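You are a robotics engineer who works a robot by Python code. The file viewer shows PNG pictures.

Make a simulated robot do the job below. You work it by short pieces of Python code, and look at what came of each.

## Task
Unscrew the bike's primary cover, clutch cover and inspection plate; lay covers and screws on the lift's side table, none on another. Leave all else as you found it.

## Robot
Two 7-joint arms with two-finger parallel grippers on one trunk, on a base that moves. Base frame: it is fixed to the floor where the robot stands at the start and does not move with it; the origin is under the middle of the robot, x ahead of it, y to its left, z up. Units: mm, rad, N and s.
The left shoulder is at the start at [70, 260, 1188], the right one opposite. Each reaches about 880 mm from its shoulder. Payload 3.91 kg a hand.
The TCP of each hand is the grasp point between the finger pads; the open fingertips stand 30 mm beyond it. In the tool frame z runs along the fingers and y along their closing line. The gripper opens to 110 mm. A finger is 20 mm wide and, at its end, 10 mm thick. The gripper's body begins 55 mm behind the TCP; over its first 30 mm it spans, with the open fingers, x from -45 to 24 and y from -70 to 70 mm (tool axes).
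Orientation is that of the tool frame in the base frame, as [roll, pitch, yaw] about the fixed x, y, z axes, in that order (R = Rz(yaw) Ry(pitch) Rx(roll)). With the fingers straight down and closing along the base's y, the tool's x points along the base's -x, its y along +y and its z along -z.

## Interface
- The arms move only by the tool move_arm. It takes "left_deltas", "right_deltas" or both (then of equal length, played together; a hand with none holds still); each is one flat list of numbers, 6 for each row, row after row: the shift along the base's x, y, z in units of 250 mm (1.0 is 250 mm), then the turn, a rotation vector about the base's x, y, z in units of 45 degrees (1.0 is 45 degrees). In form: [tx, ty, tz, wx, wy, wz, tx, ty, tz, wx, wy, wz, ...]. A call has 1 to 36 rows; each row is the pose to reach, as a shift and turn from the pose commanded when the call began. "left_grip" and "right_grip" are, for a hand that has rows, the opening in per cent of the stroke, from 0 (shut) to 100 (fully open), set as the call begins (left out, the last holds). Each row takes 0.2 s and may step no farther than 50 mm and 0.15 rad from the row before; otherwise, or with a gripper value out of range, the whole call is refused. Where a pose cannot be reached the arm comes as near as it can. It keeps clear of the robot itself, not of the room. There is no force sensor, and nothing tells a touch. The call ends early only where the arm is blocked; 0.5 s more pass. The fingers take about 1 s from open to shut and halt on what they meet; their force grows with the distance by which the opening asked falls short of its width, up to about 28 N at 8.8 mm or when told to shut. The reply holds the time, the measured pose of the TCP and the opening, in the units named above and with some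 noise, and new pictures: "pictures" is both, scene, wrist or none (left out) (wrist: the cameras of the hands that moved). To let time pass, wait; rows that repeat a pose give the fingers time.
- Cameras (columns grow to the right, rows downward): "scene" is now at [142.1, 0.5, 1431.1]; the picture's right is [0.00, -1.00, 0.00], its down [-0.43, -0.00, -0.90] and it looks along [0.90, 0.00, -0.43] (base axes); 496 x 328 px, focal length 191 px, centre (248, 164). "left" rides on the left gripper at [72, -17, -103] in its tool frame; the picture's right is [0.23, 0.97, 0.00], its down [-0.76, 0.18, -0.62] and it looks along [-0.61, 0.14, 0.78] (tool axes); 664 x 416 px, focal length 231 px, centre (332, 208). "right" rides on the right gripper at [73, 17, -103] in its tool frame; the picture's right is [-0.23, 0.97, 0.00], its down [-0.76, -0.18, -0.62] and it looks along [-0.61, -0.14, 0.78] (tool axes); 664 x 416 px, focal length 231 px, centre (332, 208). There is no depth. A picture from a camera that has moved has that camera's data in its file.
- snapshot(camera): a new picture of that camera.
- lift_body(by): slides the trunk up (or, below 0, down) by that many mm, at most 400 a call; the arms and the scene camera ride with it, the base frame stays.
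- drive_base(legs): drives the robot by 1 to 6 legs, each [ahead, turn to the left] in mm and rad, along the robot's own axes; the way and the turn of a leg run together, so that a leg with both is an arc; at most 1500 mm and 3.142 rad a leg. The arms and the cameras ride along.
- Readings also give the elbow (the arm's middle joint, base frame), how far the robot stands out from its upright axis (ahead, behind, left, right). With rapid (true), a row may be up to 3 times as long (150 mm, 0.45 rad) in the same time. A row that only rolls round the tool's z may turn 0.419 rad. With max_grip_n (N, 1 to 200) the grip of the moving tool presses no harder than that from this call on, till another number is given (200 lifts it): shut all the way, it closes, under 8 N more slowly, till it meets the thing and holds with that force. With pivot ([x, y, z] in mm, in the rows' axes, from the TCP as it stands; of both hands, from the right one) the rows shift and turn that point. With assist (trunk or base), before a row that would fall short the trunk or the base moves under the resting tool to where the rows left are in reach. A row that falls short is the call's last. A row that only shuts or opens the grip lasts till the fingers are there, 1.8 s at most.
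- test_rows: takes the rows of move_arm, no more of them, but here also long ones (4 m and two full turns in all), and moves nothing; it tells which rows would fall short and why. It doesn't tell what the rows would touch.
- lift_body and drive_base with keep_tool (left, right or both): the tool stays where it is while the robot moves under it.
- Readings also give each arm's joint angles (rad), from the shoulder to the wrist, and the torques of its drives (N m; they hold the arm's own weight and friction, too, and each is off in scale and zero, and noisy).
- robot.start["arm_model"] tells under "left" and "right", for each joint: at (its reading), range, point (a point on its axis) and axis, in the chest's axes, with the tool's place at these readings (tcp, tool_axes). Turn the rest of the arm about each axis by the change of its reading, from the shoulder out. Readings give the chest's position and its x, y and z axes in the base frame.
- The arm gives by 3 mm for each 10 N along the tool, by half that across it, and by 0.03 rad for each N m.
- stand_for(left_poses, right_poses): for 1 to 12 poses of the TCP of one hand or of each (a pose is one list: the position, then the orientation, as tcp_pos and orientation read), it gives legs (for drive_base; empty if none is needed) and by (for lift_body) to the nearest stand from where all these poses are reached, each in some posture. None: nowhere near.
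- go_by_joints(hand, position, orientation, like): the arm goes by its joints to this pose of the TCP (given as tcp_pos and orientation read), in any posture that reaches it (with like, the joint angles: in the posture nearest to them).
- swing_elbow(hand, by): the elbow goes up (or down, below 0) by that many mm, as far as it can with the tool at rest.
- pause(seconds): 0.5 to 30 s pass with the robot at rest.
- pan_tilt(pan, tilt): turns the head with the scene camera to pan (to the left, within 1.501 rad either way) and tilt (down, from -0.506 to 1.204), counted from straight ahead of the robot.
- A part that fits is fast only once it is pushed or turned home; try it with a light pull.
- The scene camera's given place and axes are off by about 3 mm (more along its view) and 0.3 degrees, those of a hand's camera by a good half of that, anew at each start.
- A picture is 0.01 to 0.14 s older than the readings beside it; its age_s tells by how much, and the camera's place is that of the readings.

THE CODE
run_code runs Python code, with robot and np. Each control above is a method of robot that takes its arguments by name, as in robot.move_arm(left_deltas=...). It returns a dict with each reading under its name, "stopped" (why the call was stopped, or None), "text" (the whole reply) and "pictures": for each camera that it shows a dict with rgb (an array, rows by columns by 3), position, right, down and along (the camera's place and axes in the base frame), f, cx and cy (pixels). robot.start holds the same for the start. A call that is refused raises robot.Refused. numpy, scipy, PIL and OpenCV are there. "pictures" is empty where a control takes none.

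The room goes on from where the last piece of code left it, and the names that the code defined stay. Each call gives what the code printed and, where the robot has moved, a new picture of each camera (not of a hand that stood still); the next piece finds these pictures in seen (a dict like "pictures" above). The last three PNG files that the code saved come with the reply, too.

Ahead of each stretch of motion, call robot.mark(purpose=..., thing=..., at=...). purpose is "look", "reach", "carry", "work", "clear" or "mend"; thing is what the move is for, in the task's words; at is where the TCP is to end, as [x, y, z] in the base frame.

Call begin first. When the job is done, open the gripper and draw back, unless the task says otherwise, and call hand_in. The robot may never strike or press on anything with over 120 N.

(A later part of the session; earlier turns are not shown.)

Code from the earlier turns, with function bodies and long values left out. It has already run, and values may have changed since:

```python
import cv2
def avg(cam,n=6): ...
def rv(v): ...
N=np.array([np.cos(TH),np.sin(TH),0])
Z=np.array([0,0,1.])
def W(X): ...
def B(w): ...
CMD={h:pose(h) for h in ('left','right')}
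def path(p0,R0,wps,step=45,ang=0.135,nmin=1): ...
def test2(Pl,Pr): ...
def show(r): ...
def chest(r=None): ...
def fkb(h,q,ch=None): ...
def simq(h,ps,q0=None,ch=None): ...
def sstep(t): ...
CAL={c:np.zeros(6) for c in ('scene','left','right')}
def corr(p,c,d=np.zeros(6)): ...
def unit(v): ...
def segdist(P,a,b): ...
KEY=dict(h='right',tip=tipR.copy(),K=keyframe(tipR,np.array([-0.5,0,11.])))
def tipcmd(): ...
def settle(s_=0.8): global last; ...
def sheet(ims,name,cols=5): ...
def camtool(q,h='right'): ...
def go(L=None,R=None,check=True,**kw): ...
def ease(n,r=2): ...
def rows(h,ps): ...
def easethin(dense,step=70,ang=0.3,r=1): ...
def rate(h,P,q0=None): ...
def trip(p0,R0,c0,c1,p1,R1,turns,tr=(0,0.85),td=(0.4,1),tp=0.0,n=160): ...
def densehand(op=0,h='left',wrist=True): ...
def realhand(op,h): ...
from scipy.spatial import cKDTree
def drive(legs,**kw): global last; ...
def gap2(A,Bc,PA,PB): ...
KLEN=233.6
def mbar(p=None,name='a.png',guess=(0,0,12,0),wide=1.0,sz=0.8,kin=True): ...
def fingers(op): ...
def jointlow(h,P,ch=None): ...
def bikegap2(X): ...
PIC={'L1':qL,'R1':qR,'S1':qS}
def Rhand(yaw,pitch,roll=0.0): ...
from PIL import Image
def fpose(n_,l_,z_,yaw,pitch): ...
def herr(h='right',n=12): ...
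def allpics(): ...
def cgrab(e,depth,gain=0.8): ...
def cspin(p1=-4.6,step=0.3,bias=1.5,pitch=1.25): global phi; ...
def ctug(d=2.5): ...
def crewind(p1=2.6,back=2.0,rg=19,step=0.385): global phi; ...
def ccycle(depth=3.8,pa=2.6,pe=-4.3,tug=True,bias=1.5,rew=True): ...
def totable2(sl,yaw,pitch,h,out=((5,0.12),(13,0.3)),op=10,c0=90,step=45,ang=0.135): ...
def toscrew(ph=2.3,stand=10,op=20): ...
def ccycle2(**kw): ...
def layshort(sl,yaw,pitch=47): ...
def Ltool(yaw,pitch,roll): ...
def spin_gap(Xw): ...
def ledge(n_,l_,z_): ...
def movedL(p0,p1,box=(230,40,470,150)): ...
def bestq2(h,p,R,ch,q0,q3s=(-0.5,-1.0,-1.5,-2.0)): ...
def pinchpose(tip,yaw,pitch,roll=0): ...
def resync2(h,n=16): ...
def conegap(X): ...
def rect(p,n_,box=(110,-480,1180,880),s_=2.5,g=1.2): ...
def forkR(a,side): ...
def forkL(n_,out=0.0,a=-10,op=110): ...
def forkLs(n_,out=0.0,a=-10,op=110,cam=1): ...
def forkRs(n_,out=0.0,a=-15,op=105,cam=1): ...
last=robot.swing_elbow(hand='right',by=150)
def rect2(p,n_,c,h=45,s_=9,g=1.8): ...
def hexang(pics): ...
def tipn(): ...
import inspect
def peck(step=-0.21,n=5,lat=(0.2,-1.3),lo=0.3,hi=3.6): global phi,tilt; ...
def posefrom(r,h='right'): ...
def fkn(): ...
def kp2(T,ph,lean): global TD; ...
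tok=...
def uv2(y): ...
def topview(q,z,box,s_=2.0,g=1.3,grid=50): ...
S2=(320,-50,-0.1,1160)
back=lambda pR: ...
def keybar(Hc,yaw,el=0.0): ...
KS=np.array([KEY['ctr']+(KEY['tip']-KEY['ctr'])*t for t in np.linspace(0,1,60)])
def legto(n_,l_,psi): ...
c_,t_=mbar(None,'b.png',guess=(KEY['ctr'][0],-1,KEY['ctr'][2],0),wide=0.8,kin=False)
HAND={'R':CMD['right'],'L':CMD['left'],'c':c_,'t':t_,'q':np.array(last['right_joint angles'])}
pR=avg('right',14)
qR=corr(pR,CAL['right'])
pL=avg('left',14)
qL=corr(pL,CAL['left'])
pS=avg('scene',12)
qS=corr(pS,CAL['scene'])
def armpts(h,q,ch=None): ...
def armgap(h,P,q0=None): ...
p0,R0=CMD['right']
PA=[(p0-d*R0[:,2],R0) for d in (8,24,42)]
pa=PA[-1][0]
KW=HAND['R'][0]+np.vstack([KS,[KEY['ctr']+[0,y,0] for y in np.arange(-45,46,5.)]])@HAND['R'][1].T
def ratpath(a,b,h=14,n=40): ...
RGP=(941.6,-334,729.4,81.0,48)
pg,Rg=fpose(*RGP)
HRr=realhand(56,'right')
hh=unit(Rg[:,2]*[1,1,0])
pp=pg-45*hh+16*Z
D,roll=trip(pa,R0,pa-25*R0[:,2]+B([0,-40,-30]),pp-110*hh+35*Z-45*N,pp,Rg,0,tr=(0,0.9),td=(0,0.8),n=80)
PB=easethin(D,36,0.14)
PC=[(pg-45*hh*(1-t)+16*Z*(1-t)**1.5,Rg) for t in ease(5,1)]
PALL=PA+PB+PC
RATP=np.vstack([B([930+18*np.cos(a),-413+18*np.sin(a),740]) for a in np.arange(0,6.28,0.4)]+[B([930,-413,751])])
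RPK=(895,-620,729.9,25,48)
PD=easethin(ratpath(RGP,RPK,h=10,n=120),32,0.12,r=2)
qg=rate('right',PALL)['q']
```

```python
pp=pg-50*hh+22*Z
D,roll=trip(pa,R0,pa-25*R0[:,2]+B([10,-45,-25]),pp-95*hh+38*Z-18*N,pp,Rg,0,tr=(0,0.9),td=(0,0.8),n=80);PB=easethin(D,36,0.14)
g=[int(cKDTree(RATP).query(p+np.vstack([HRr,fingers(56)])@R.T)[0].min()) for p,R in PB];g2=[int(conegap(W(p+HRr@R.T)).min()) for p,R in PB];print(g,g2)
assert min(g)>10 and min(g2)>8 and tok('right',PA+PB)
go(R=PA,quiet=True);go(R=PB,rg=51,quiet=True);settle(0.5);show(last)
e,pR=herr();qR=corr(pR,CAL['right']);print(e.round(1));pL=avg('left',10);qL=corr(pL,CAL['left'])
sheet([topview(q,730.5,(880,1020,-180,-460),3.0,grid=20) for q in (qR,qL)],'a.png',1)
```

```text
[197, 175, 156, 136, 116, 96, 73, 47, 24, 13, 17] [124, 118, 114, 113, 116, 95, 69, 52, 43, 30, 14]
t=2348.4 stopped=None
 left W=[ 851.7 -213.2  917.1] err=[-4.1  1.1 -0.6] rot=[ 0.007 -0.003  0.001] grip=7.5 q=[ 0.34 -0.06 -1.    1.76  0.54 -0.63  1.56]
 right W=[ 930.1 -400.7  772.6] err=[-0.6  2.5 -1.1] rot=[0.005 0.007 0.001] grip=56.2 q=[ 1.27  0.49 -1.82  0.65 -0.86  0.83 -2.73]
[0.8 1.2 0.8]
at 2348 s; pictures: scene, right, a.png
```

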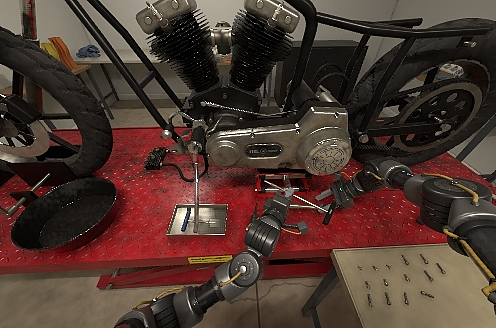

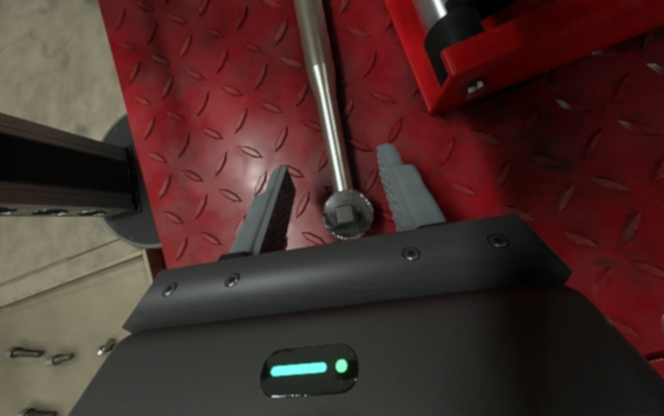

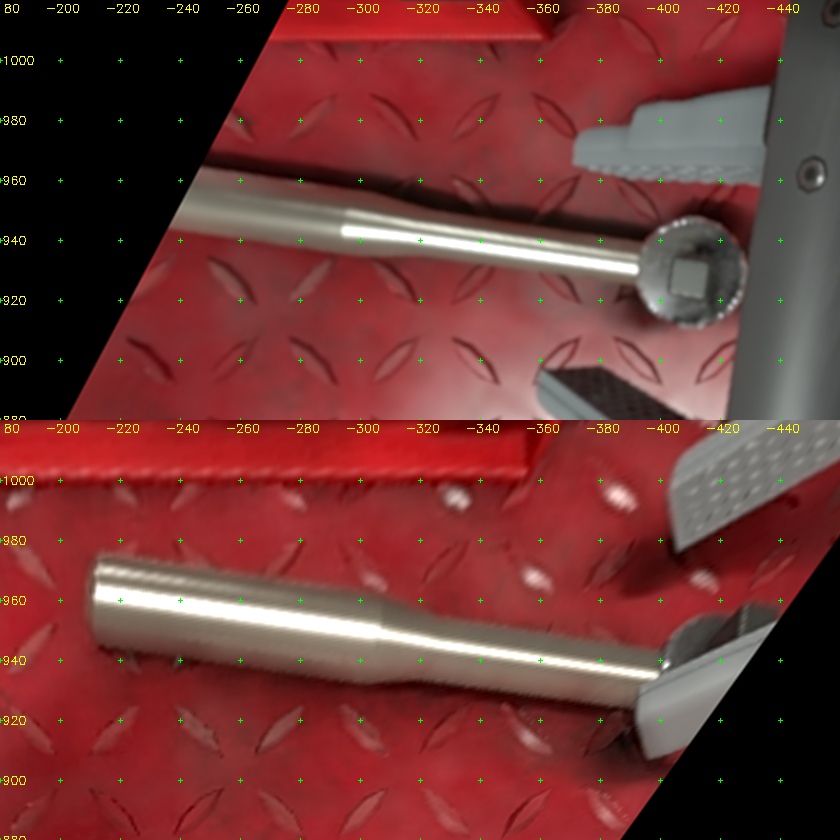

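```python
RGP=(940.0,-335,729.6,81.5,48);pg,Rg=fpose(*RGP);p0,R0=CMD['right'];d=pg-p0
PC=[(p0+d*[t,t,1-(1-t)**1.3],Rg) for t in ease(5,1)]
go(R=PC,rg=38,quiet=True);go(R=[CMD['right']],rg=0,quiet=True);print(last['right_gripper_width'],herr()[0].round(1));assert 8<last['right_gripper_width']<15
PIC['Rrat0']=corr(avg('right',8),CAL['right'])
RPK=(895,-620,730.2,25,48);PD=easethin(ratpath(RGP,RPK,h=11,n=160),30,0.11,r=2);assert tok('right',PD)
robot.mark(purpose='carry',thing='ratchet: aside, to clear the way under the jack',at=[float(x) for x in PD[-1][0]])
go(R=PD,quiet=True);settle(0.5);show(last);print(herr()[0].round(1))
pS=avg('scene',8);qS=corr(pS,CAL['scene']);Image.fromarray(topview(qS,730,(760,1100,-160,-760),2.0)).save('a.png')
```

```text
17.7 [ 1.3 -0.   0.2]
Traceback (most recent call last):
  File "code793", line 3, in <module>
    go(R=PC,rg=38,quiet=True);go(R=[CMD['right']],rg=0,quiet=True);print(last['right_gripper_width'],herr()[0].round(1));assert 8<last['right_gripper_width']<15
                                                                                                                                ^^^^^^^^^^^^^^^^^^^^^^^^^^^^^^^^
AssertionError
at 2351 s; pictures: scene, right
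```

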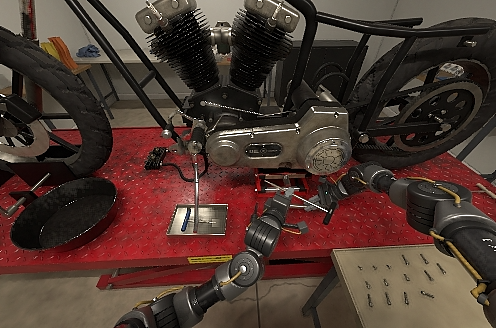

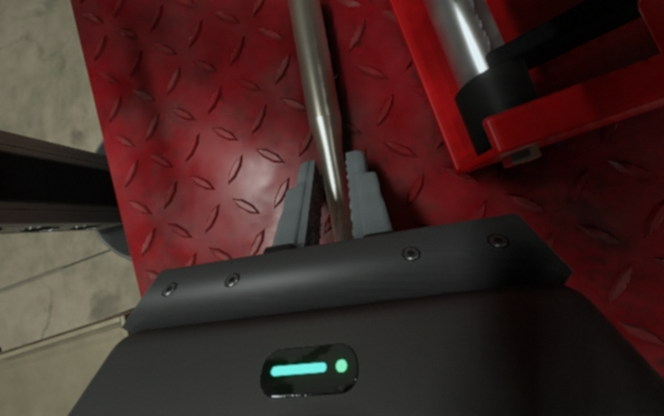

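```python
PIC['Rrat0']=corr(avg('right',8),CAL['right'])
RPK=(895,-620,730.2,25,48);PD=easethin(ratpath(RGP,RPK,h=11,n=160),30,0.11,r=2);assert tok('right',PD)
robot.mark(purpose='carry',thing='ratchet: aside, to clear the way under the jack',at=[float(x) for x in PD[-1][0]])
go(R=PD,quiet=True);settle(0.5);show(last);print(herr()[0].round(1))
pS=avg('scene',8);qS=corr(pS,CAL['scene']);Image.fromarray(topview(qS,730,(760,1100,-160,-760),2.0)).save('a.png')
```

```text
t=2355.5 stopped=None
 left W=[ 851.3 -213.9  917.4] err=[-4.5  0.4 -0.3] rot=[ 0.007 -0.003  0.001] grip=7.5 q=[ 0.34 -0.06 -1.    1.76  0.54 -0.63  1.56]
 right W=[ 875.4 -625.3  753.1] err=[-1.4  3.2  0.6] rot=[0.005 0.001 0.002] grip=17.6 q=[ 0.92  1.03 -1.35  1.09 -0.48  0.26 -2.07]
[-0.6 -0.5  2. ]
at 2355 s; pictures: scene, right, a.png
```

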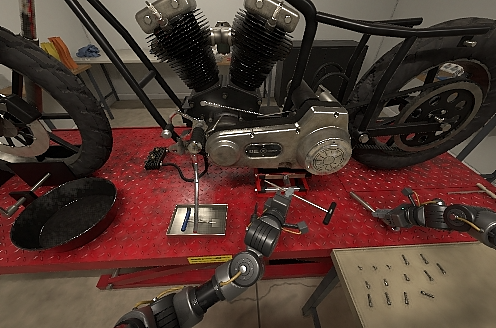

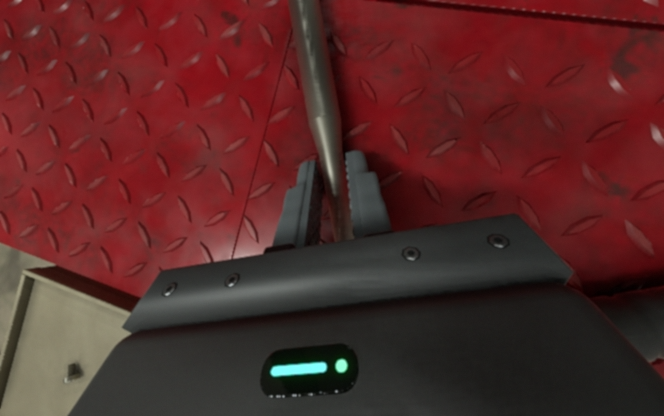

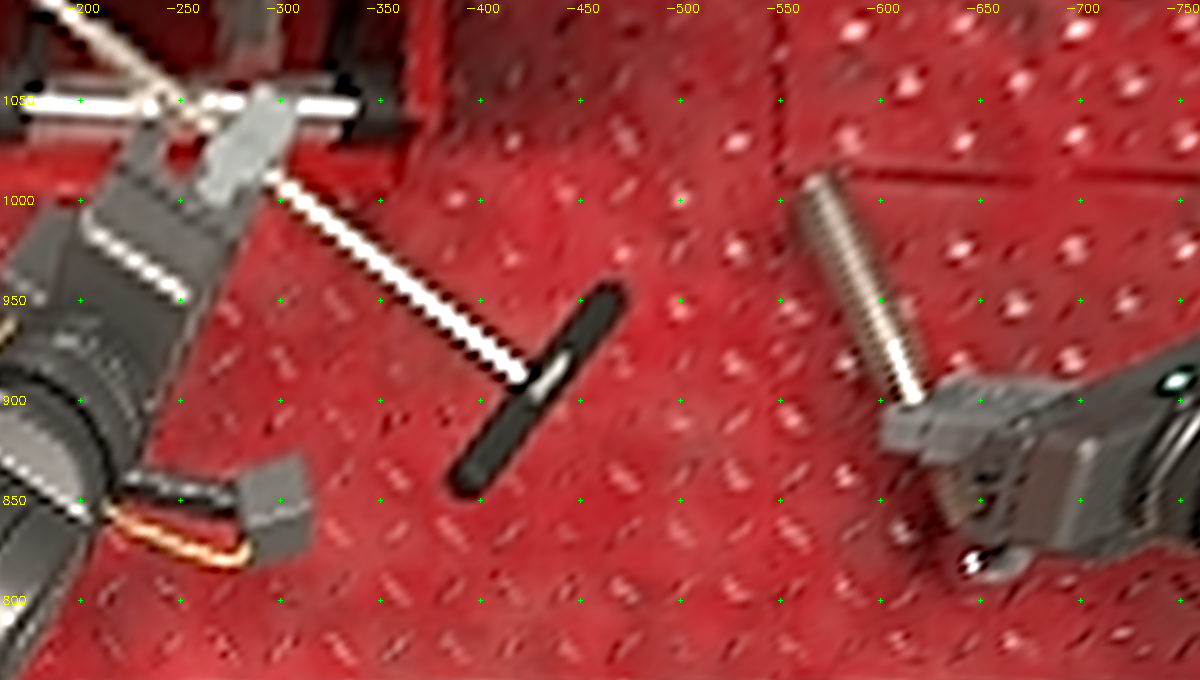

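```python
p0,R0=CMD['right'];robot.mark(purpose='clear',thing='ratchet',at=[float(x) for x in p0-45*R0[:,2]])
go(R=[(p0-2.0*Z,R0)],quiet=True);go(R=[CMD['right']],rg=45,quiet=True);RPK=(895,-620,728.2,25,48)
PIC['Rrat1']=corr(avg('right',6),CAL['right'])
pH,RH=HAND['R'];HcW=pH+RH@(HAND['c']+[0,1.0,0]);aK=RH@KEY['K'][:,2];aK=unit(pH+RH@KEY['tip']+0.7*2.6*Z-HcW);yawK=np.degrees(np.arctan2(*W(aK)[1::-1]));print(W(HcW).round(1),W(aK).round(3),yawK)
GC=np.array([-1.5,-0.3,22.5]);PITCH=28;Rt=Rhand(yawK,PITCH,HAND['t']);pt_=HcW-Rt@GC
p0,R0=CMD['right'];pp=pt_-24*Rt[:,2]
D,roll=trip(p0,R0,p0+B([-25,-10,110]),pp-130*Rt[:,2]+B([30,-30,-30]),pp,Rt,0,tr=(0.1,0.9),td=(0.1,0.9),n=100);PB=easethin(D,38,0.14)
print(rate('right',PB),tok('right',PB),[int(cKDTree(KW).query(p+np.vstack([realhand(110,'right'),fingers(110)])@R.T)[0].min()) for p,R in PB],[int(W(p+realhand(110,'right')@R.T)[:,2].min()) for p,R in PB],jointlow('right',PB))
assert tok('right',PB)
robot.mark(purpose='reach',thing='T-handle key, to sweep the fallen screw out of the jack',at=[float(x) for x in pt_])
go(R=PB,rg=100,quiet=True);settle(0.5)
p,R=CMD['right'];cg=R.T@(HcW-p);KEY['tip']=cg+KLEN*(R.T@aK);print(cg.round(1),herr()[0].round(1));c_,t_=mbar(None,'b.png',guess=(cg[0],cg[1]-1,cg[2],0),wide=0.7,kin=False)
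```

```text
[ 784.1 -329.1  913.2] [0.616 0.787 0.01 ] 51.94184705396985
{'n': 12, 'err': np.float64(0.0), 'marg': np.float64(0.36), 'travel': np.float64(1.5), 'maxstep': np.float64(0.16), 'q': array([ 0.9 ,  1.3 , -1.29,  2.17, -0.31,  0.01, -1.98])} True [238, 221, 201, 178, 151, 127, 110, 96, 80, 58, 31, 18] [738, 770, 800, 827, 849, 869, 886, 900, 911, 918, 916, 912] [1072.  868.]
[-1.5 -0.3 46.5] [2.  0.3 1.3]
 bar [-3.2 -1.5 46. ] turn 0.004 score 42;
at 2360 s; pictures: scene, right, b.png
```

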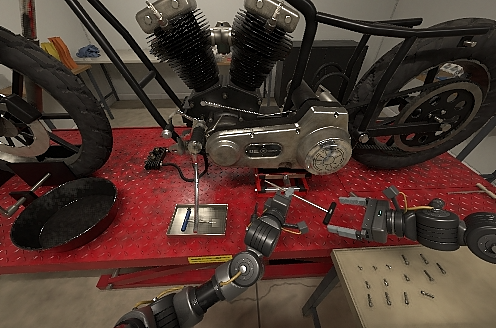

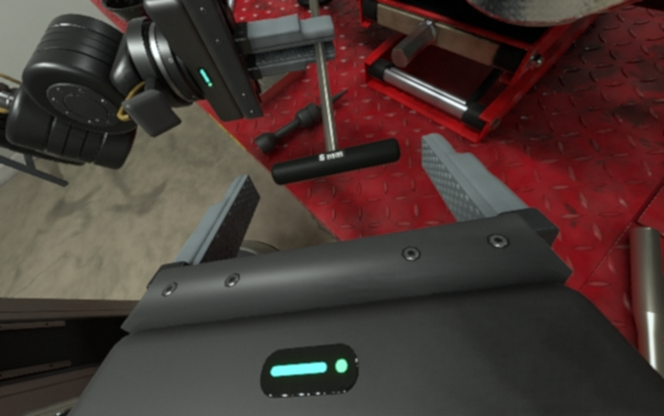

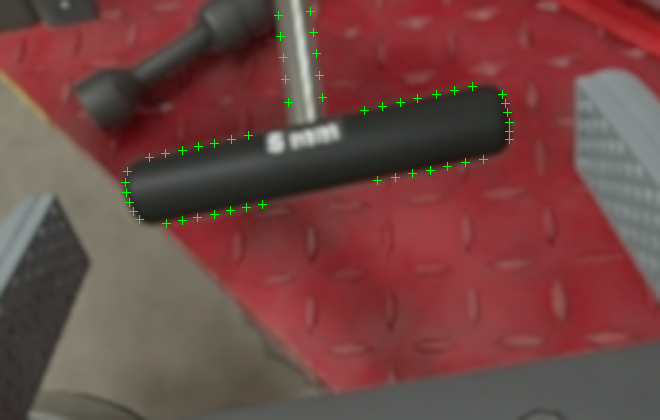

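```python
p,R=CMD['right'];d=R@(c_-np.array([-1.0,-1.2,22.5]))
go(R=[(p+d*t,R) for t in ease(3,1)],quiet=True);go(R=[CMD['right']],rg=0,quiet=True);print(last['right_gripper_width']);assert 88<last['right_gripper_width']<91
p,R=CMD['right'];KEY['ctr']=np.array([-1.0,-0.3,22.5]);KEY['tip']=KEY['ctr']+KLEN*(R.T@aK);print(KEY['tip'].round(1))
def tippose(T,yaw,slope=0.0):
    """key tip at T (W), shaft along yaw, falling toward the tip by slope (rad)"""
    a=KEY['tip']-KEY['ctr'];th=np.arctan2(a[0],a[2]);R=Rhand(yaw,np.degrees(th+slope))@rv(np.array([1.,0,0])*np.arctan2(a[1],np.hypot(a[0],a[2])))
    return B(T)-R@KEY['tip'],R
KS=np.array([KEY['ctr']+(KEY['tip']-KEY['ctr'])*t for t in np.linspace(0,1,60)]);HRk=np.vstack([realhand(90,'right'),fingers(90)])
INS=[tippose([985,-290,738],-9,0.0),tippose([1040,-305,733.5],-11,0.012),tippose([1100,-328,732],-15,0.018),tippose([1165,-348,731],-16,0.02)]
for Ltcp,yw,pt in (((915,-135,820),-38,12),((905,-120,830),-36,14),((890,-110,835),-35,14)):
    Rm=Rhand(yw,pt);pm=B(Ltcp);HLc=realhand(20,'left');pl,Rl=CMD['left']
    D,roll=trip(pl,Rl,pl-90*Rl[:,2],pm-90*Rm[:,2]+20*Z,pm,Rm,0,tr=(0.25,1),td=(0.2,0.9),n=80);PL=easethin(D,30,0.14);a=rate('left',PL)
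    print(Ltcp,round(roll,2),a,tok('left',PL),'bike',[int(bikegap2(W(p+realhand(40,'left')@R.T)).min()) for p,R in PL],'arm',int(bikegap2(W(armpts('left',a['q']))).min()-50),'right',gap2(densehand(40,'left'),HRk,[(pm,Rm)],path(*INS[0],INS[1:],nmin=3))[::2],'cam',W(pm+Rm@[72,-17,-103]).round())
p0,R0=CMD['right'];p1,R1=INS[0]
D,roll=trip(p0,R0,p0+B([-30,-30,-60]),p1+B([-50,-20,70]),p1,R1,0,tr=(0.1,0.9),td=(0.15,0.9),n=100);PR=easethin(D,34,0.12);a=rate('right',PR);print(a,tok('right',PR),jointlow('right',PR),[W(p+R@KEY['tip']).round().astype(int).tolist() for p,R in PR])
print([(s_[0].round(2).tolist(),round(s_[1],1),W(fkb('right',s_[0])[2][3]).round().tolist()) for s_ in simq('right',INS,a['q'])])
```

```text
89.1
[110.8   0.8 227.6]
(915, -135, 820) -1.57 {'n': 14, 'err': np.float64(0.0), 'marg': np.float64(0.0), 'travel': np.float64(2.5), 'maxstep': np.float64(0.2), 'q': array([ 0.14, -0.23, -0.21,  1.56, -0.29, -0.43,  3.  ])} False bike [78, 104, 96, 88, 81, 74, 67, 62, 57, 53, 44, 36, 24, 17] arm 24 right [85, 67, 51, 48, 39] cam [858. -69. 912.]
(905, -120, 830) -1.57 {'n': 15, 'err': np.float64(0.0), 'marg': np.float64(0.0), 'travel': np.float64(2.5), 'maxstep': np.float64(0.21), 'q': array([ 0.1 , -0.23, -0.21,  1.66, -0.26, -0.52,  3.  ])} False bike [77, 103, 100, 94, 88, 83, 78, 74, 70, 67, 63, 55, 47, 34, 27] arm 21 right [92, 77, 64, 58, 52] cam [848. -58. 925.]
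(890, -110, 835) -1.58 {'n': 15, 'err': np.float64(0.0), 'marg': np.float64(0.0), 'travel': np.float64(2.6), 'maxstep': np.float64(0.21), 'q': array([ 0.05, -0.22, -0.22,  1.73, -0.24, -0.55,  3.  ])} False bike [77, 103, 101, 96, 90, 86, 81, 77, 74, 71, 68, 60, 53, 47, 42] arm 17 right [93, 79, 70, 65, 57] cam [832. -49. 930.]
{'n': 12, 'err': np.float64(13.2), 'marg': np.float64(0.0), 'travel': np.float64(3.9), 'maxstep': np.float64(0.7), 'q': array([ 0.29,  0.43, -1.53,  1.94,  1.47, -0.79, -3.  ])} False [853. 808.] [[920, -151, 900], [917, -159, 872], [927, -172, 851], [938, -186, 835], [948, -203, 821], [956, -221, 810], [962, -240, 801], [966, -259, 793], [968, -277, 785], [969, -293, 774], [977, -295, 751], [985, -290, 738]]
[([0.29, 0.43, -1.53, 1.94, 1.47, -0.79, -3.0], np.float64(6.1), [451.0, -459.0, 853.0]), ([0.38, 0.38, -1.45, 1.81, 1.41, -0.92, -2.97], np.float64(0.0), [487.0, -442.0, 857.0]), ([0.45, 0.32, -1.35, 1.64, 1.19, -0.99, -2.79], np.float64(0.0), [519.0, -426.0, 866.0]), ([0.5, 0.29, -1.17, 1.46, 0.85, -0.95, -2.59], np.float64(0.0), [540.0, -418.0, 874.0])]
at 2363 s; pictures: scene, right
```

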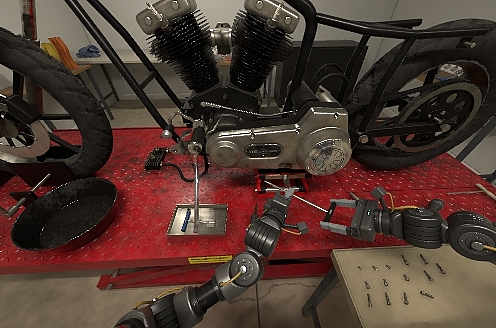

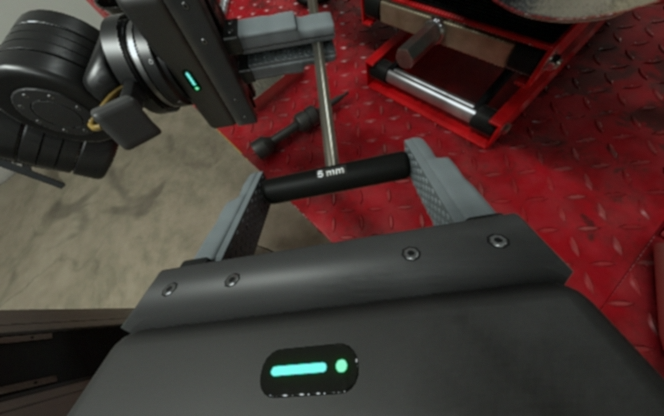

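```python
INS=[tippose([985,-283,740],3,0.0),tippose([1040,-298,733.5],-4,0.012),tippose([1100,-325,732],-12,0.018),tippose([1165,-348,731],-16,0.02)]
Rm=Rhand(-31,15,0.35);pm=B([890,-132,848])
D,roll=trip(pl,Rl,pl-80*Rl[:,2]+B([0,15,0]),pm-70*Rm[:,2]+25*Z,pm,Rm,0,tr=(0.25,1),td=(0.2,0.9),n=80);PL=easethin(D,30,0.13);a=rate('left',PL)
print(round(roll,2),a,tok('left',PL),'bike',[int(bikegap2(W(p+realhand(60,'left')@R.T)).min()) for p,R in PL],'arm',int(bikegap2(W(armpts('left',a['q']))).min()-50),'right',gap2(densehand(60,'left'),HRk,[(pm,Rm)],path(*INS[0],INS[1:],nmin=3))[::2],'cam',W(pm+Rm@[72,-17,-103]).round())
p1,R1=INS[0]
D,roll=trip(p0,R0,p0+B([-10,-50,-20]),p1+B([-20,-60,70]),p1,R1,0,tr=(0.1,0.9),td=(0.1,0.95),n=100);PR=easethin(D,26,0.09);a=rate('right',PR);print(a,tok('right',PR),jointlow('right',PR),[W(p+R@KEY['tip']).round().astype(int).tolist() for p,R in PR])
PR=[CMD['right']]*2+PR;PL2=PL+[PL[-1]]*max(0,len(PR)-len(PL));print(gap2(densehand(60,'left'),np.vstack([KS,HRk]),PL2,PR),test2(PL2,PR)[:200],[int(conegap(W(p+KS@R.T)).min()) for p,R in PR],[int(min(segdist(W(p+KS@R.T),np.array([960,-245,848.]),np.array([1030,-245,848.])))) for p,R in PR])
print([(s_[0].round(2).tolist(),round(s_[1],1),W(fkb('right',s_[0])[2][3]).round().tolist()) for s_ in simq('right',INS,a['q'])])
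```

```text
-1.24 {'n': 13, 'err': np.float64(0.0), 'marg': np.float64(0.25), 'travel': np.float64(1.7), 'maxstep': np.float64(0.13), 'q': array([ 0.18, -0.03, -0.65,  1.73,  0.21, -0.6 ,  2.81])} True bike [72, 99, 103, 98, 93, 88, 84, 80, 75, 68, 56, 45, 38] arm 16 right [123, 100, 74, 52, 33] cam [817. -98. 946.]
{'n': 13, 'err': np.float64(0.0), 'marg': np.float64(0.19), 'travel': np.float64(2.3), 'maxstep': np.float64(0.19), 'q': array([ 0.16,  0.67, -1.27,  2.05,  0.95, -0.73, -2.81])} True [883. 816.] [[924, -156, 908], [928, -177, 891], [937, -194, 875], [946, -210, 861], [954, -225, 848], [961, -240, 835], [967, -255, 823], [972, -269, 811], [975, -282, 799], [978, -294, 785], [980, -299, 768], [983, -291, 749], [985, -283, 740]]
[28, 37, 53, 68, 85, 101, 114, 124, 132, 137, 139, 139, 141, 138, 134] every row is in reach [97, 97, 96, 97, 99, 99, 99, 84, 90, 97, 99, 99, 99, 99, 99] [108, 108, 102, 81, 59, 38, 19, 13, 26, 44, 61, 79, 96, 108, 114]
[([0.16, 0.67, -1.27, 2.05, 0.95, -0.73, -2.81], np.float64(0.0), [397.0, -533.0, 883.0]), ([0.24, 0.5, -1.22, 1.91, 1.0, -0.84, -2.84], np.float64(0.0), [436.0, -483.0, 860.0]), ([0.34, 0.34, -1.16, 1.7, 1.02, -0.91, -2.83], np.float64(0.0), [485.0, -431.0, 853.0]), ([0.44, 0.25, -1.04, 1.47, 0.84, -0.9, -2.7], np.float64(0.0), [526.0, -402.0, 862.0])]
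at 2363 s; pictures: scene
```

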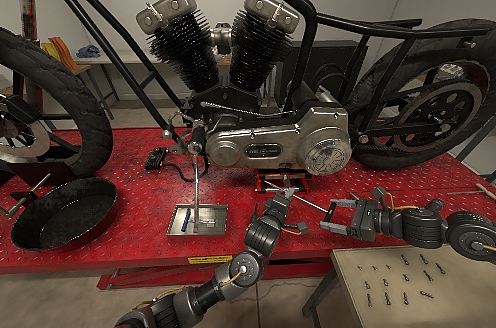

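```python
T0=W(tipcmd());bez=lambda t,a,b,c,d:(1-t)**3*np.array(a)+3*t*(1-t)**2*np.array(b)+3*t*t*(1-t)*np.array(c)+t**3*np.array(d)
D=[tippose(bez(t,T0,T0+[-10,-70,-30],[890,-275,765],[985,-283,741]),yawK+(3-yawK)*sstep(np.clip((t-0.1)/0.9,0,1)),-0.01*(1-t)) for t in np.linspace(0,1,100)];print(np.linalg.norm(D[0][0]-p0).round(1))
PR=easethin(D,26,0.09);a=rate('right',PR);print(a,jointlow('right',PR),[int(min(segdist(W(p+KS@R.T),np.array([960,-245,848.]),np.array([1030,-245,848.])))) for p,R in PR],[int(W(p+HRk@R.T)[:,2].min()) for p,R in PR])
PR=[CMD['right']]*2+PR;PL2=[CMD['left']]+PL+[PL[-1]]*max(0,len(PR)-len(PL)-1);g=gap2(densehand(60,'left'),np.vstack([KS,HRk]),PL2,PR);t=test2(PL2,PR);print(g,t[:200],W(armpts('left',rate('left',PL)['q'])).round()[[0,4,7,10]])
assert 'every row' in t and min(g)>15
robot.mark(purpose='work',thing='fallen inspection plate screw: sweep it out of the jack with the key',at=[float(x) for x in INS[-1][0]])
go(L=PL2,R=PR,lg=50,quiet=True);settle(0.5);show(last)
I1=B([1153,-342,731])
def jackview(n=12,g=3.0,box=(985,1215,-130,-385),s_=2.6):
    global pR,pL,qR,qL
    pR=avg('right',n);qR=corr(pR,CAL['right']);pL=avg('left',n);qL=corr(pL,CAL['left']);ims=[]
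    for q in (qR,qL):
        q2=dict(q);q2['rgb']=255*(np.asarray(q['rgb'],np.float32)/255*g)**0.8/(1+(np.asarray(q['rgb'],np.float32)/255*g)**0.8*0.35);im=topview(q2,730,box,s_,g=1.0,grid=25);T=W(tipcmd());cv2.circle(im,(int((box[2]-T[1])*s_),int((box[1]-T[0])*s_)),5,(0,255,255),1);ims.append(im)
    sheet(ims,'a.png',2);print('tip cmd',W(tipcmd()).round(1),'herr',W(camtool(qR,'right')[0]-CMD['right'][0]).round(1),last['right_joint torques'],last['right_gripper_width'])
jackview();Image.fromarray(cv2.resize((255*(np.asarray(pL['rgb'],np.float32)/255)**0.65).astype(np.uint8)[:260,140:540],None,fx=3,fy=3,interpolation=cv2.INTER_CUBIC)).save('b.png')
```

```text
0.1
{'n': 13, 'err': np.float64(0.0), 'marg': np.float64(0.15), 'travel': np.float64(2.4), 'maxstep': np.float64(0.16), 'q': array([ 0.17,  0.67, -1.3 ,  2.06,  0.97, -0.74, -2.81])} [885. 817.] [101, 84, 67, 54, 48, 48, 54, 62, 71, 83, 96, 109, 113] [894, 879, 861, 843, 828, 814, 800, 787, 773, 760, 745, 733, 729]
[31, 28, 41, 61, 74, 87, 97, 107, 115, 121, 126, 130, 131, 134, 134] every row is in reach [[503. 160. 827.]
 [634.  47. 866.]
 [732. -38. 895.]
 [802. -80. 873.]]
t=2367.2 stopped=None
 left W=[ 886.1 -130.1  848.4] err=[-3.9  1.9  0.4] rot=[ 0.005 -0.    -0.   ] grip=55.2 q=[ 0.17 -0.03 -0.64  1.74  0.21 -0.61  2.8 ]
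 right W=[ 731.4 -294.1  753. ] err=[-1.   2.4  0.4] rot=[0.004 0.005 0.001] grip=89.1 q=[ 0.18  0.67 -1.31  2.06  0.98 -0.74 -2.81]
tip cmd [ 985. -283.  741.] herr [-1.3  1.5  0.3] [5.83, 4.59, 1.98, 6.33, 0.96, 0.91, 0.26] 89.1
at 2367 s; pictures: scene, right, left, a.png, b.png
```

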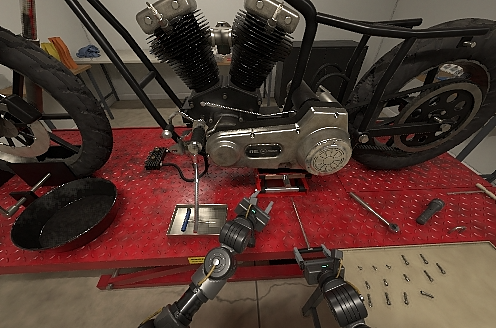

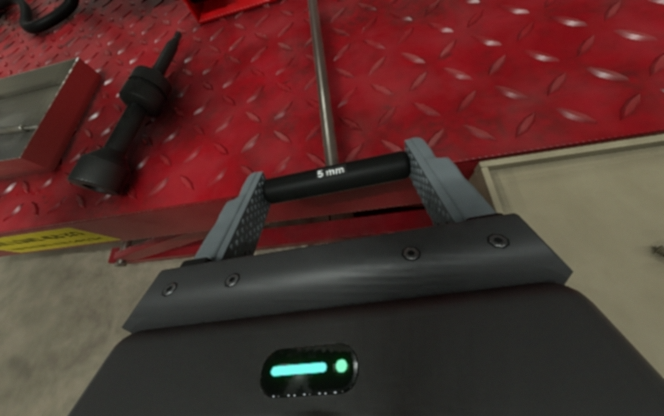

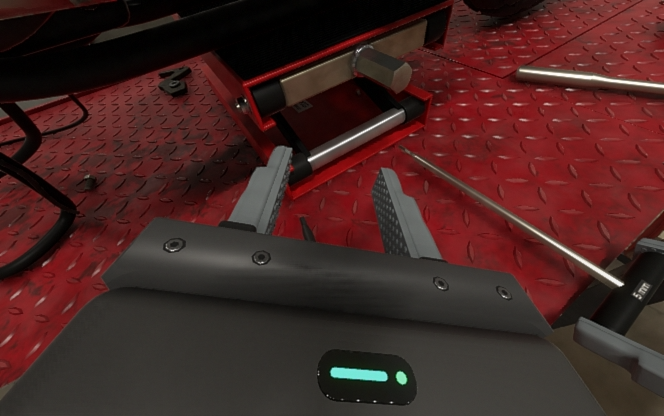

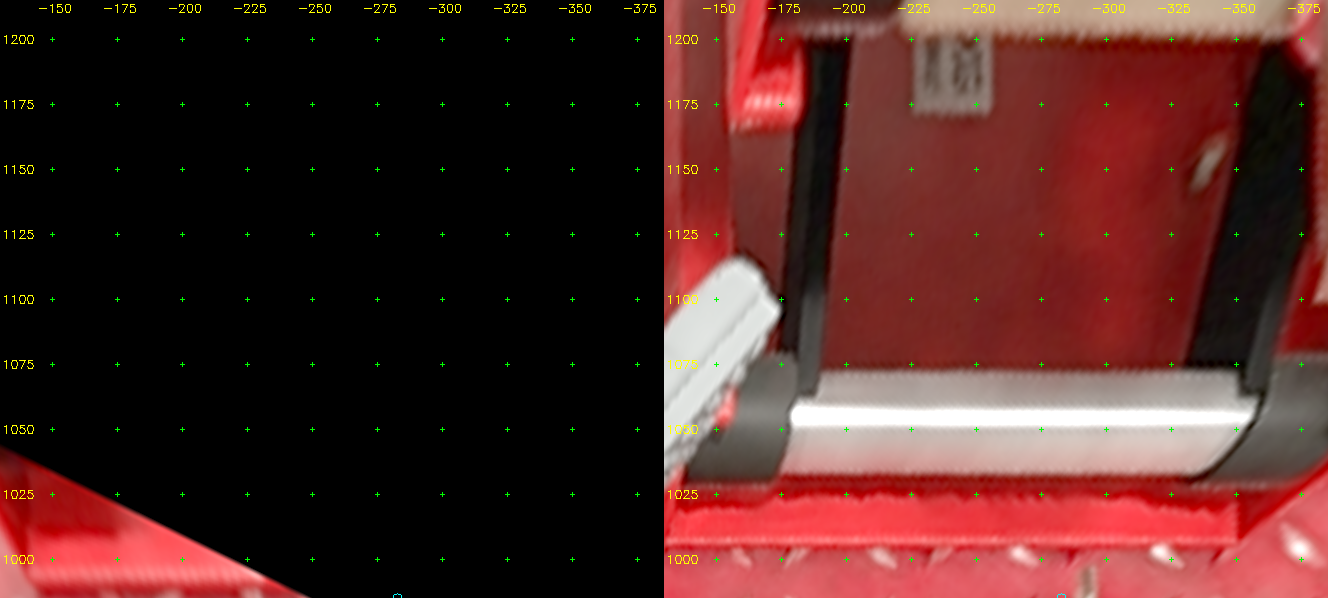

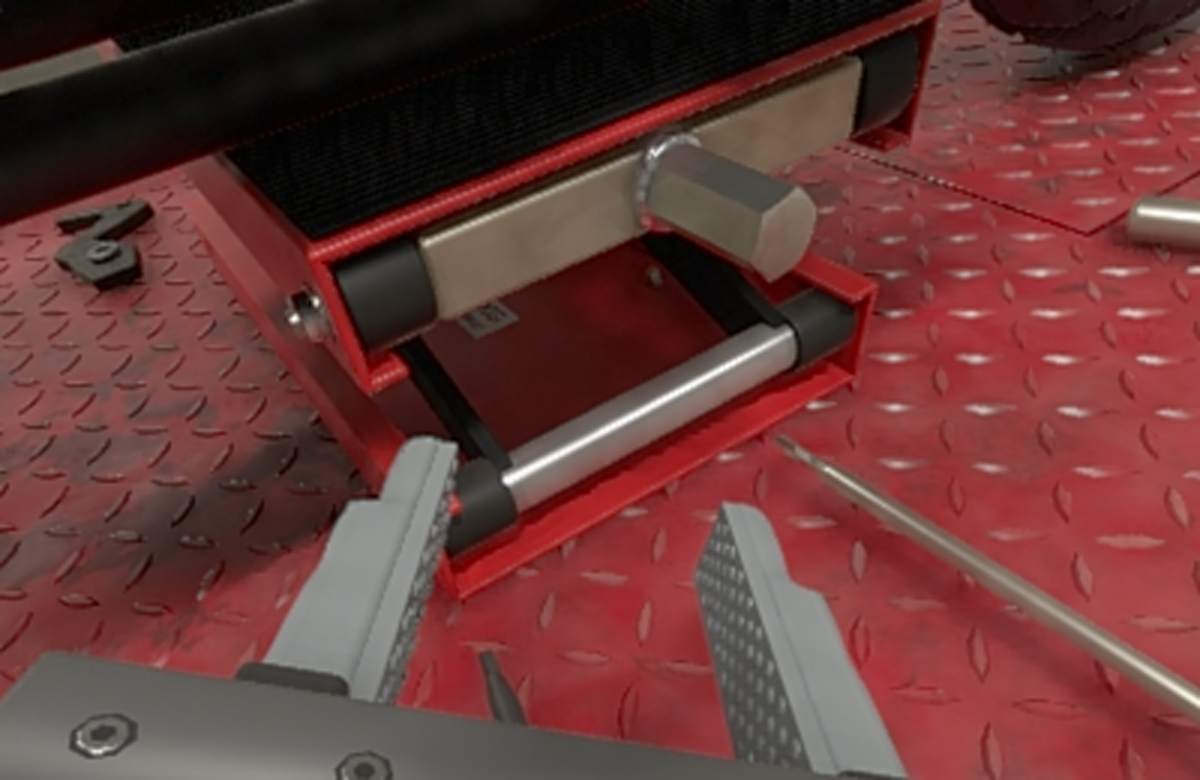

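```python
def tippath(wp,step=14,ang=0.06):
    """wp: rows of (n,lat,z,yaw,slope) from the present one"""
    wp=np.array([TIP[0]]+list(wp),float);s=np.r_[0,np.cumsum(np.linalg.norm(np.diff(wp[:,:3],axis=0),axis=1)+2*np.abs(np.diff(wp[:,3]))+1e-3)]
    from scipy.interpolate import PchipInterpolator
    f=PchipInterpolator(s,wp,axis=0);D=[tippose(x[:3],x[3],x[4]) for x in f(np.linspace(0,s[-1],200))];TIP[1]=wp[-1];return easethin(D,step,ang)
def tipgo(wp,step=14,ang=0.06,**kw):
    P=tippath(wp,step,ang);assert tok('right',P),robot.test_rows(right_deltas=rows('right',P))['text'][:300]
    print(len(P),jointlow('right',P),'hand low',min(W(p+HRk@R.T)[:,2].min() for p,R in P).round(1),'left gap',min(gap2(densehand(60,'left'),HRk,[CMD['left']],P)));go(R=P,quiet=True);TIP[0]=TIP[1];settle(0.5);jackview(**kw)
TIP=[np.array([985,-283,741,3,0.0]),None]
tipgo([(997,-286,734.5,1.5,0.008),(1012,-290,733.3,0,0.012),(1040,-299,733,-4,0.014),(1075,-317,732.5,-11,0.016),(1100,-335,732,-19,0.018)],step=13)
```

```text
12 [845. 813.] hand low 724.5 left gap 30
tip cmd [1100. -335.  732.] herr [-0.5  0.9  0.7] [10.82, -3.61, 1.63, 6.07, 0.43, 1.1, 0.23] 89.1
at 2371 s; pictures: scene, right, a.png
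```

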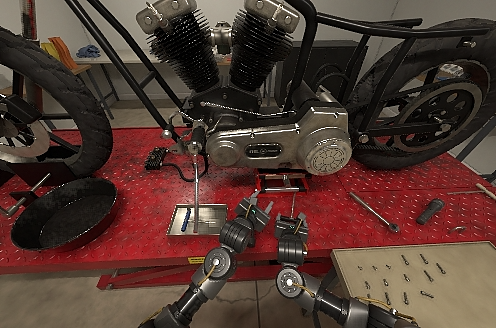

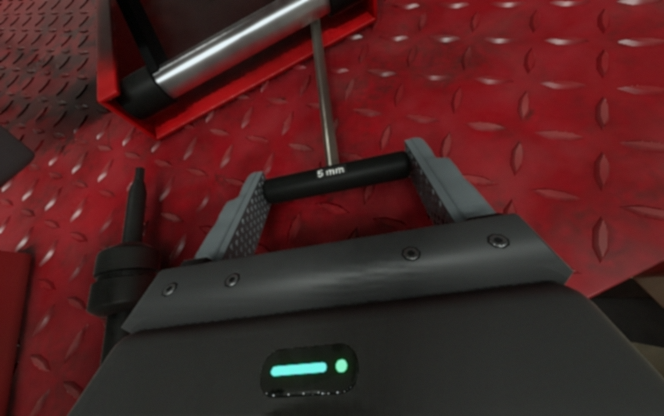

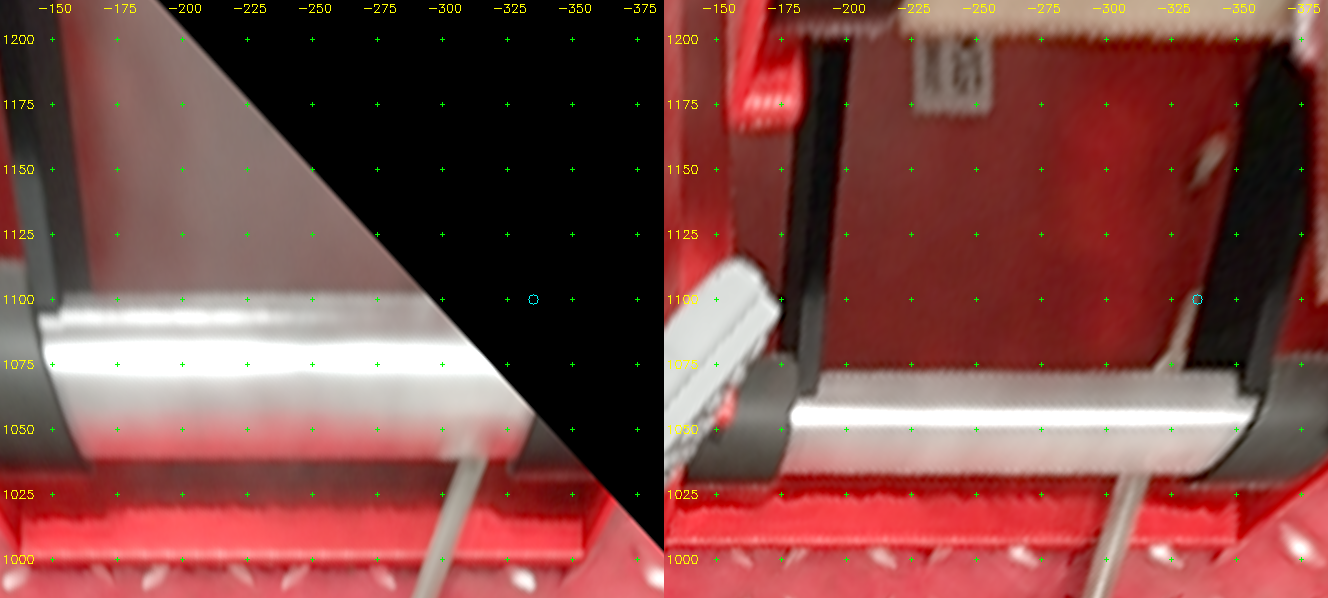

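```python
tipgo([(1113,-346,731.6,-22,0.018),(1128,-352.5,731.3,-22.5,0.019),(1150,-353.5,731,-19.3,0.02),(1178,-353,730.8,-16,0.02)],step=9);print([int(conegap(W(CMD['right'][0]+HRk@CMD['right'][1].T)).min())])
```

```text
11 [845. 813.] hand low 723.8 left gap 16
tip cmd [1178.  -353.   730.8] herr [ 0.   1.8 -1.5] [16.6, -1.87, 4.11, 7.2, 1.78, 1.73, 0.23] 89.1
[77]
at 2374 s; pictures: scene, right, a.png
```

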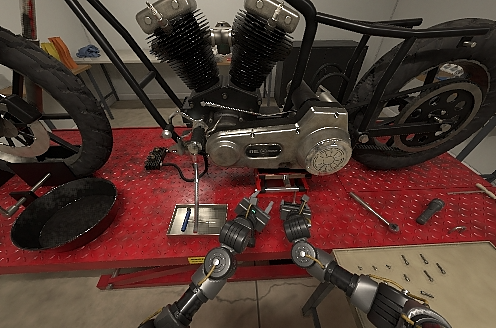

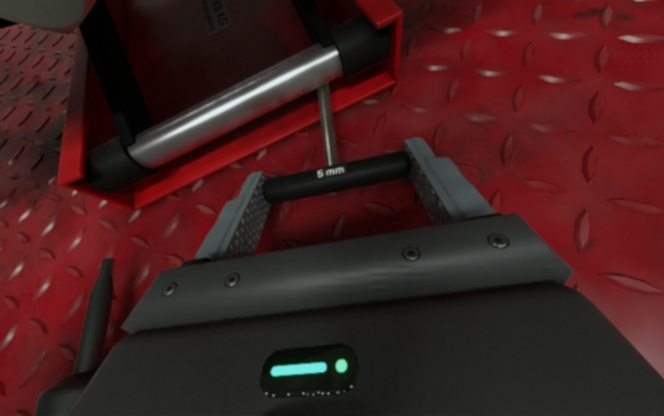

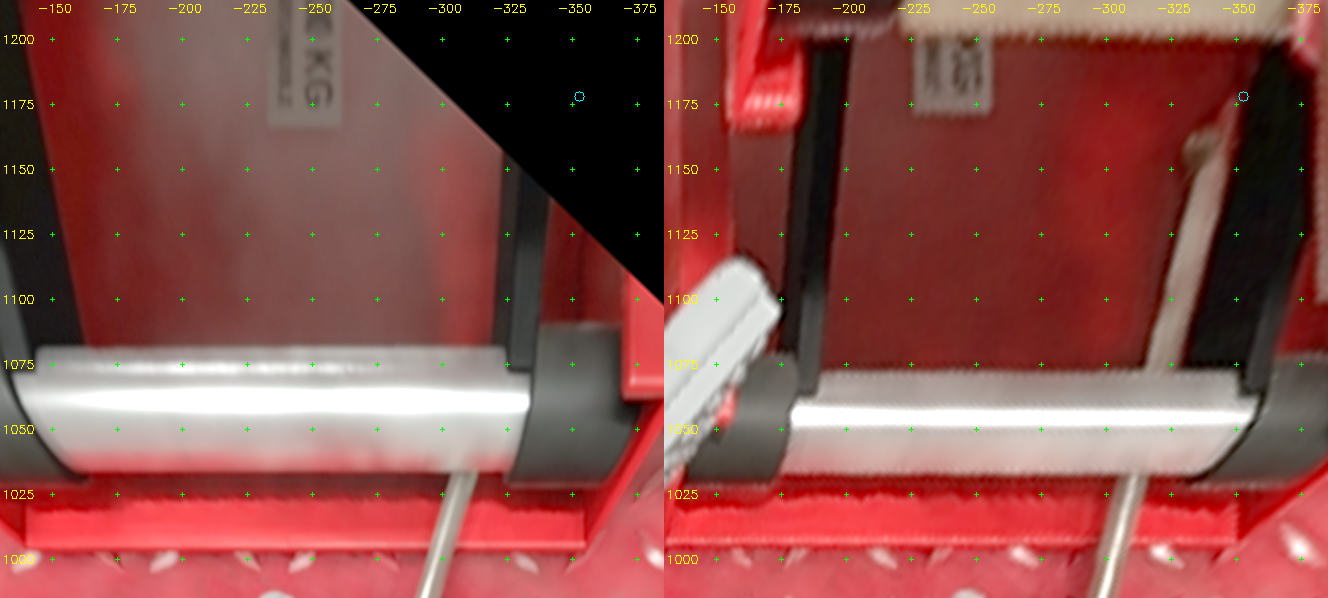

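```python
def pv(yaw,r,P=(1028,-308),z=730.6,sl=0.02): return (*(np.array(P)+r*uv2(yaw)),z,yaw,sl)
tipgo([pv(-14.6,165),pv(-12,166),pv(-2,158),pv(8,150),pv(16,144)],step=9,ang=0.05)
```

```text
13 [868. 814.] hand low 723.6 left gap 32
tip cmd [1166.4 -268.3  730.6] herr [ 0.9  1.6 -0.4] [12.35, 5.26, 4.57, 5.82, 2.34, 0.65, 0.24] 89.1
at 2378 s; pictures: scene, right, a.png
```

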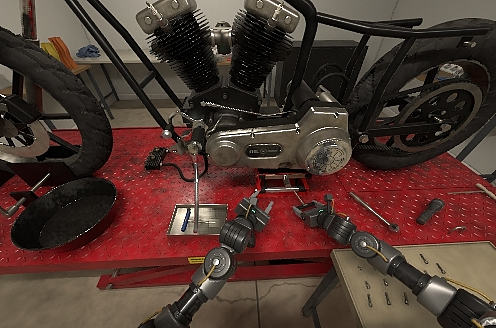

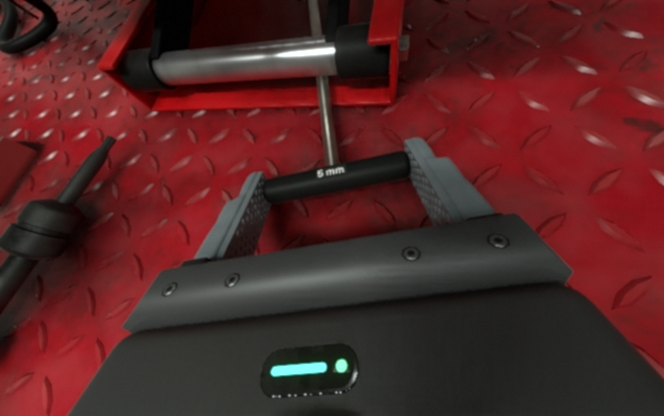

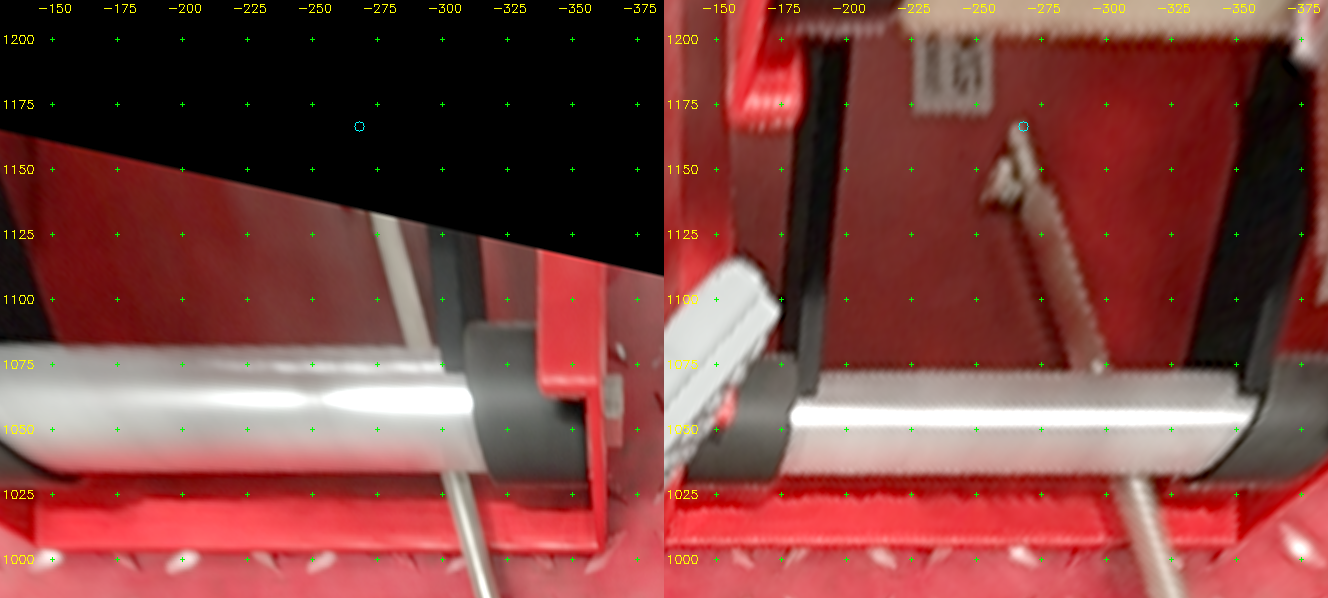

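```python
tipgo([pv(24,142),pv(34,137),pv(45,131,(1028,-306)),pv(57,123,(1028,-302))],step=11,ang=0.06,box=(960,1190,-130,-385))
```

```text
13 [916. 814.] hand low 723.6 left gap 123
tip cmd [1095.  -198.8  730.6] herr [-0.5  2.1  0.7] [17.58, 4.5, 3.65, 1.91, 1.57, 0.78, 0.28] 89.1
at 2381 s; pictures: scene, right, a.png
```

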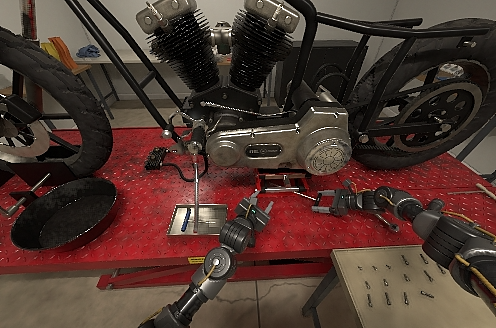

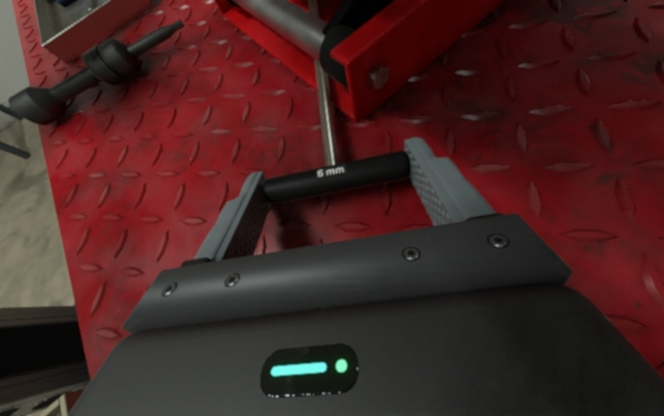

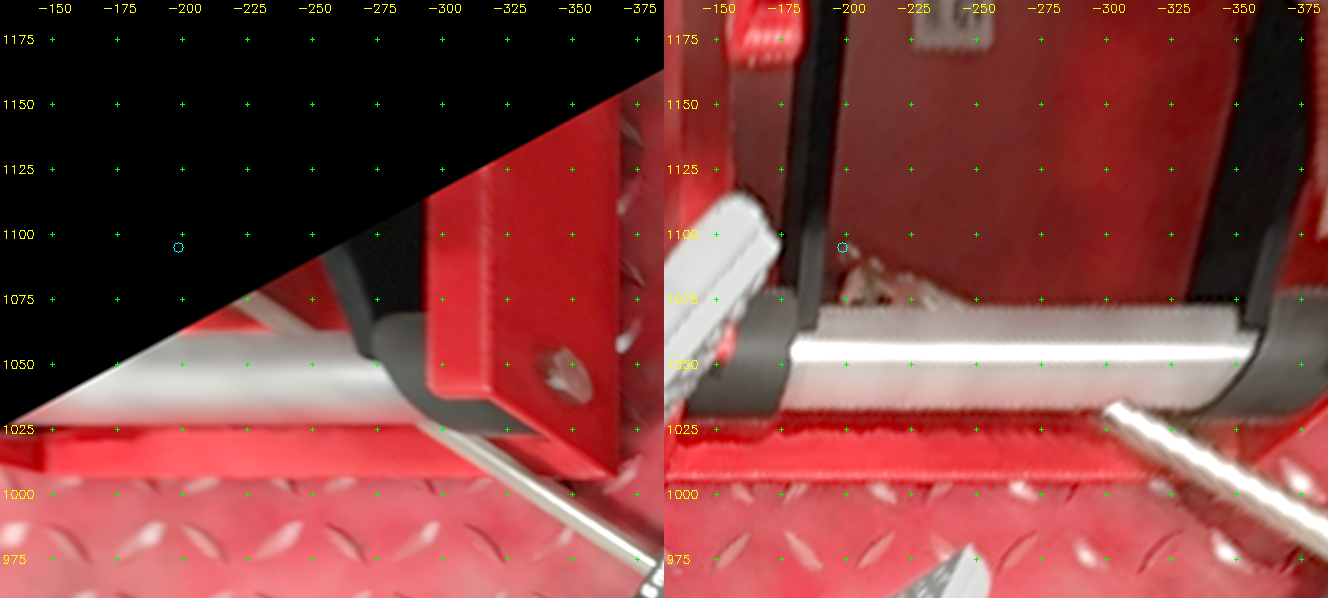

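```python
tipgo([(1076,-190.5,730.4,62,0.02),(1052,-181.5,730.3,65.5,0.02),(1028,-174.3,730.3,70,0.02),(1010,-170.8,730.0,73,0.021)],step=9,ang=0.05,box=(900,1130,-90,-345),g=2.0)
```

```text
7 [1014.  814.] hand low 723.2 left gap 202
tip cmd [1010.  -170.8  730. ] herr [ 1.3 -0.1 -0.1] [18.21, 2.88, 1.28, -1.83, 1.21, 0.67, 0.26] 89.1
at 2385 s; pictures: scene, right, a.png
```

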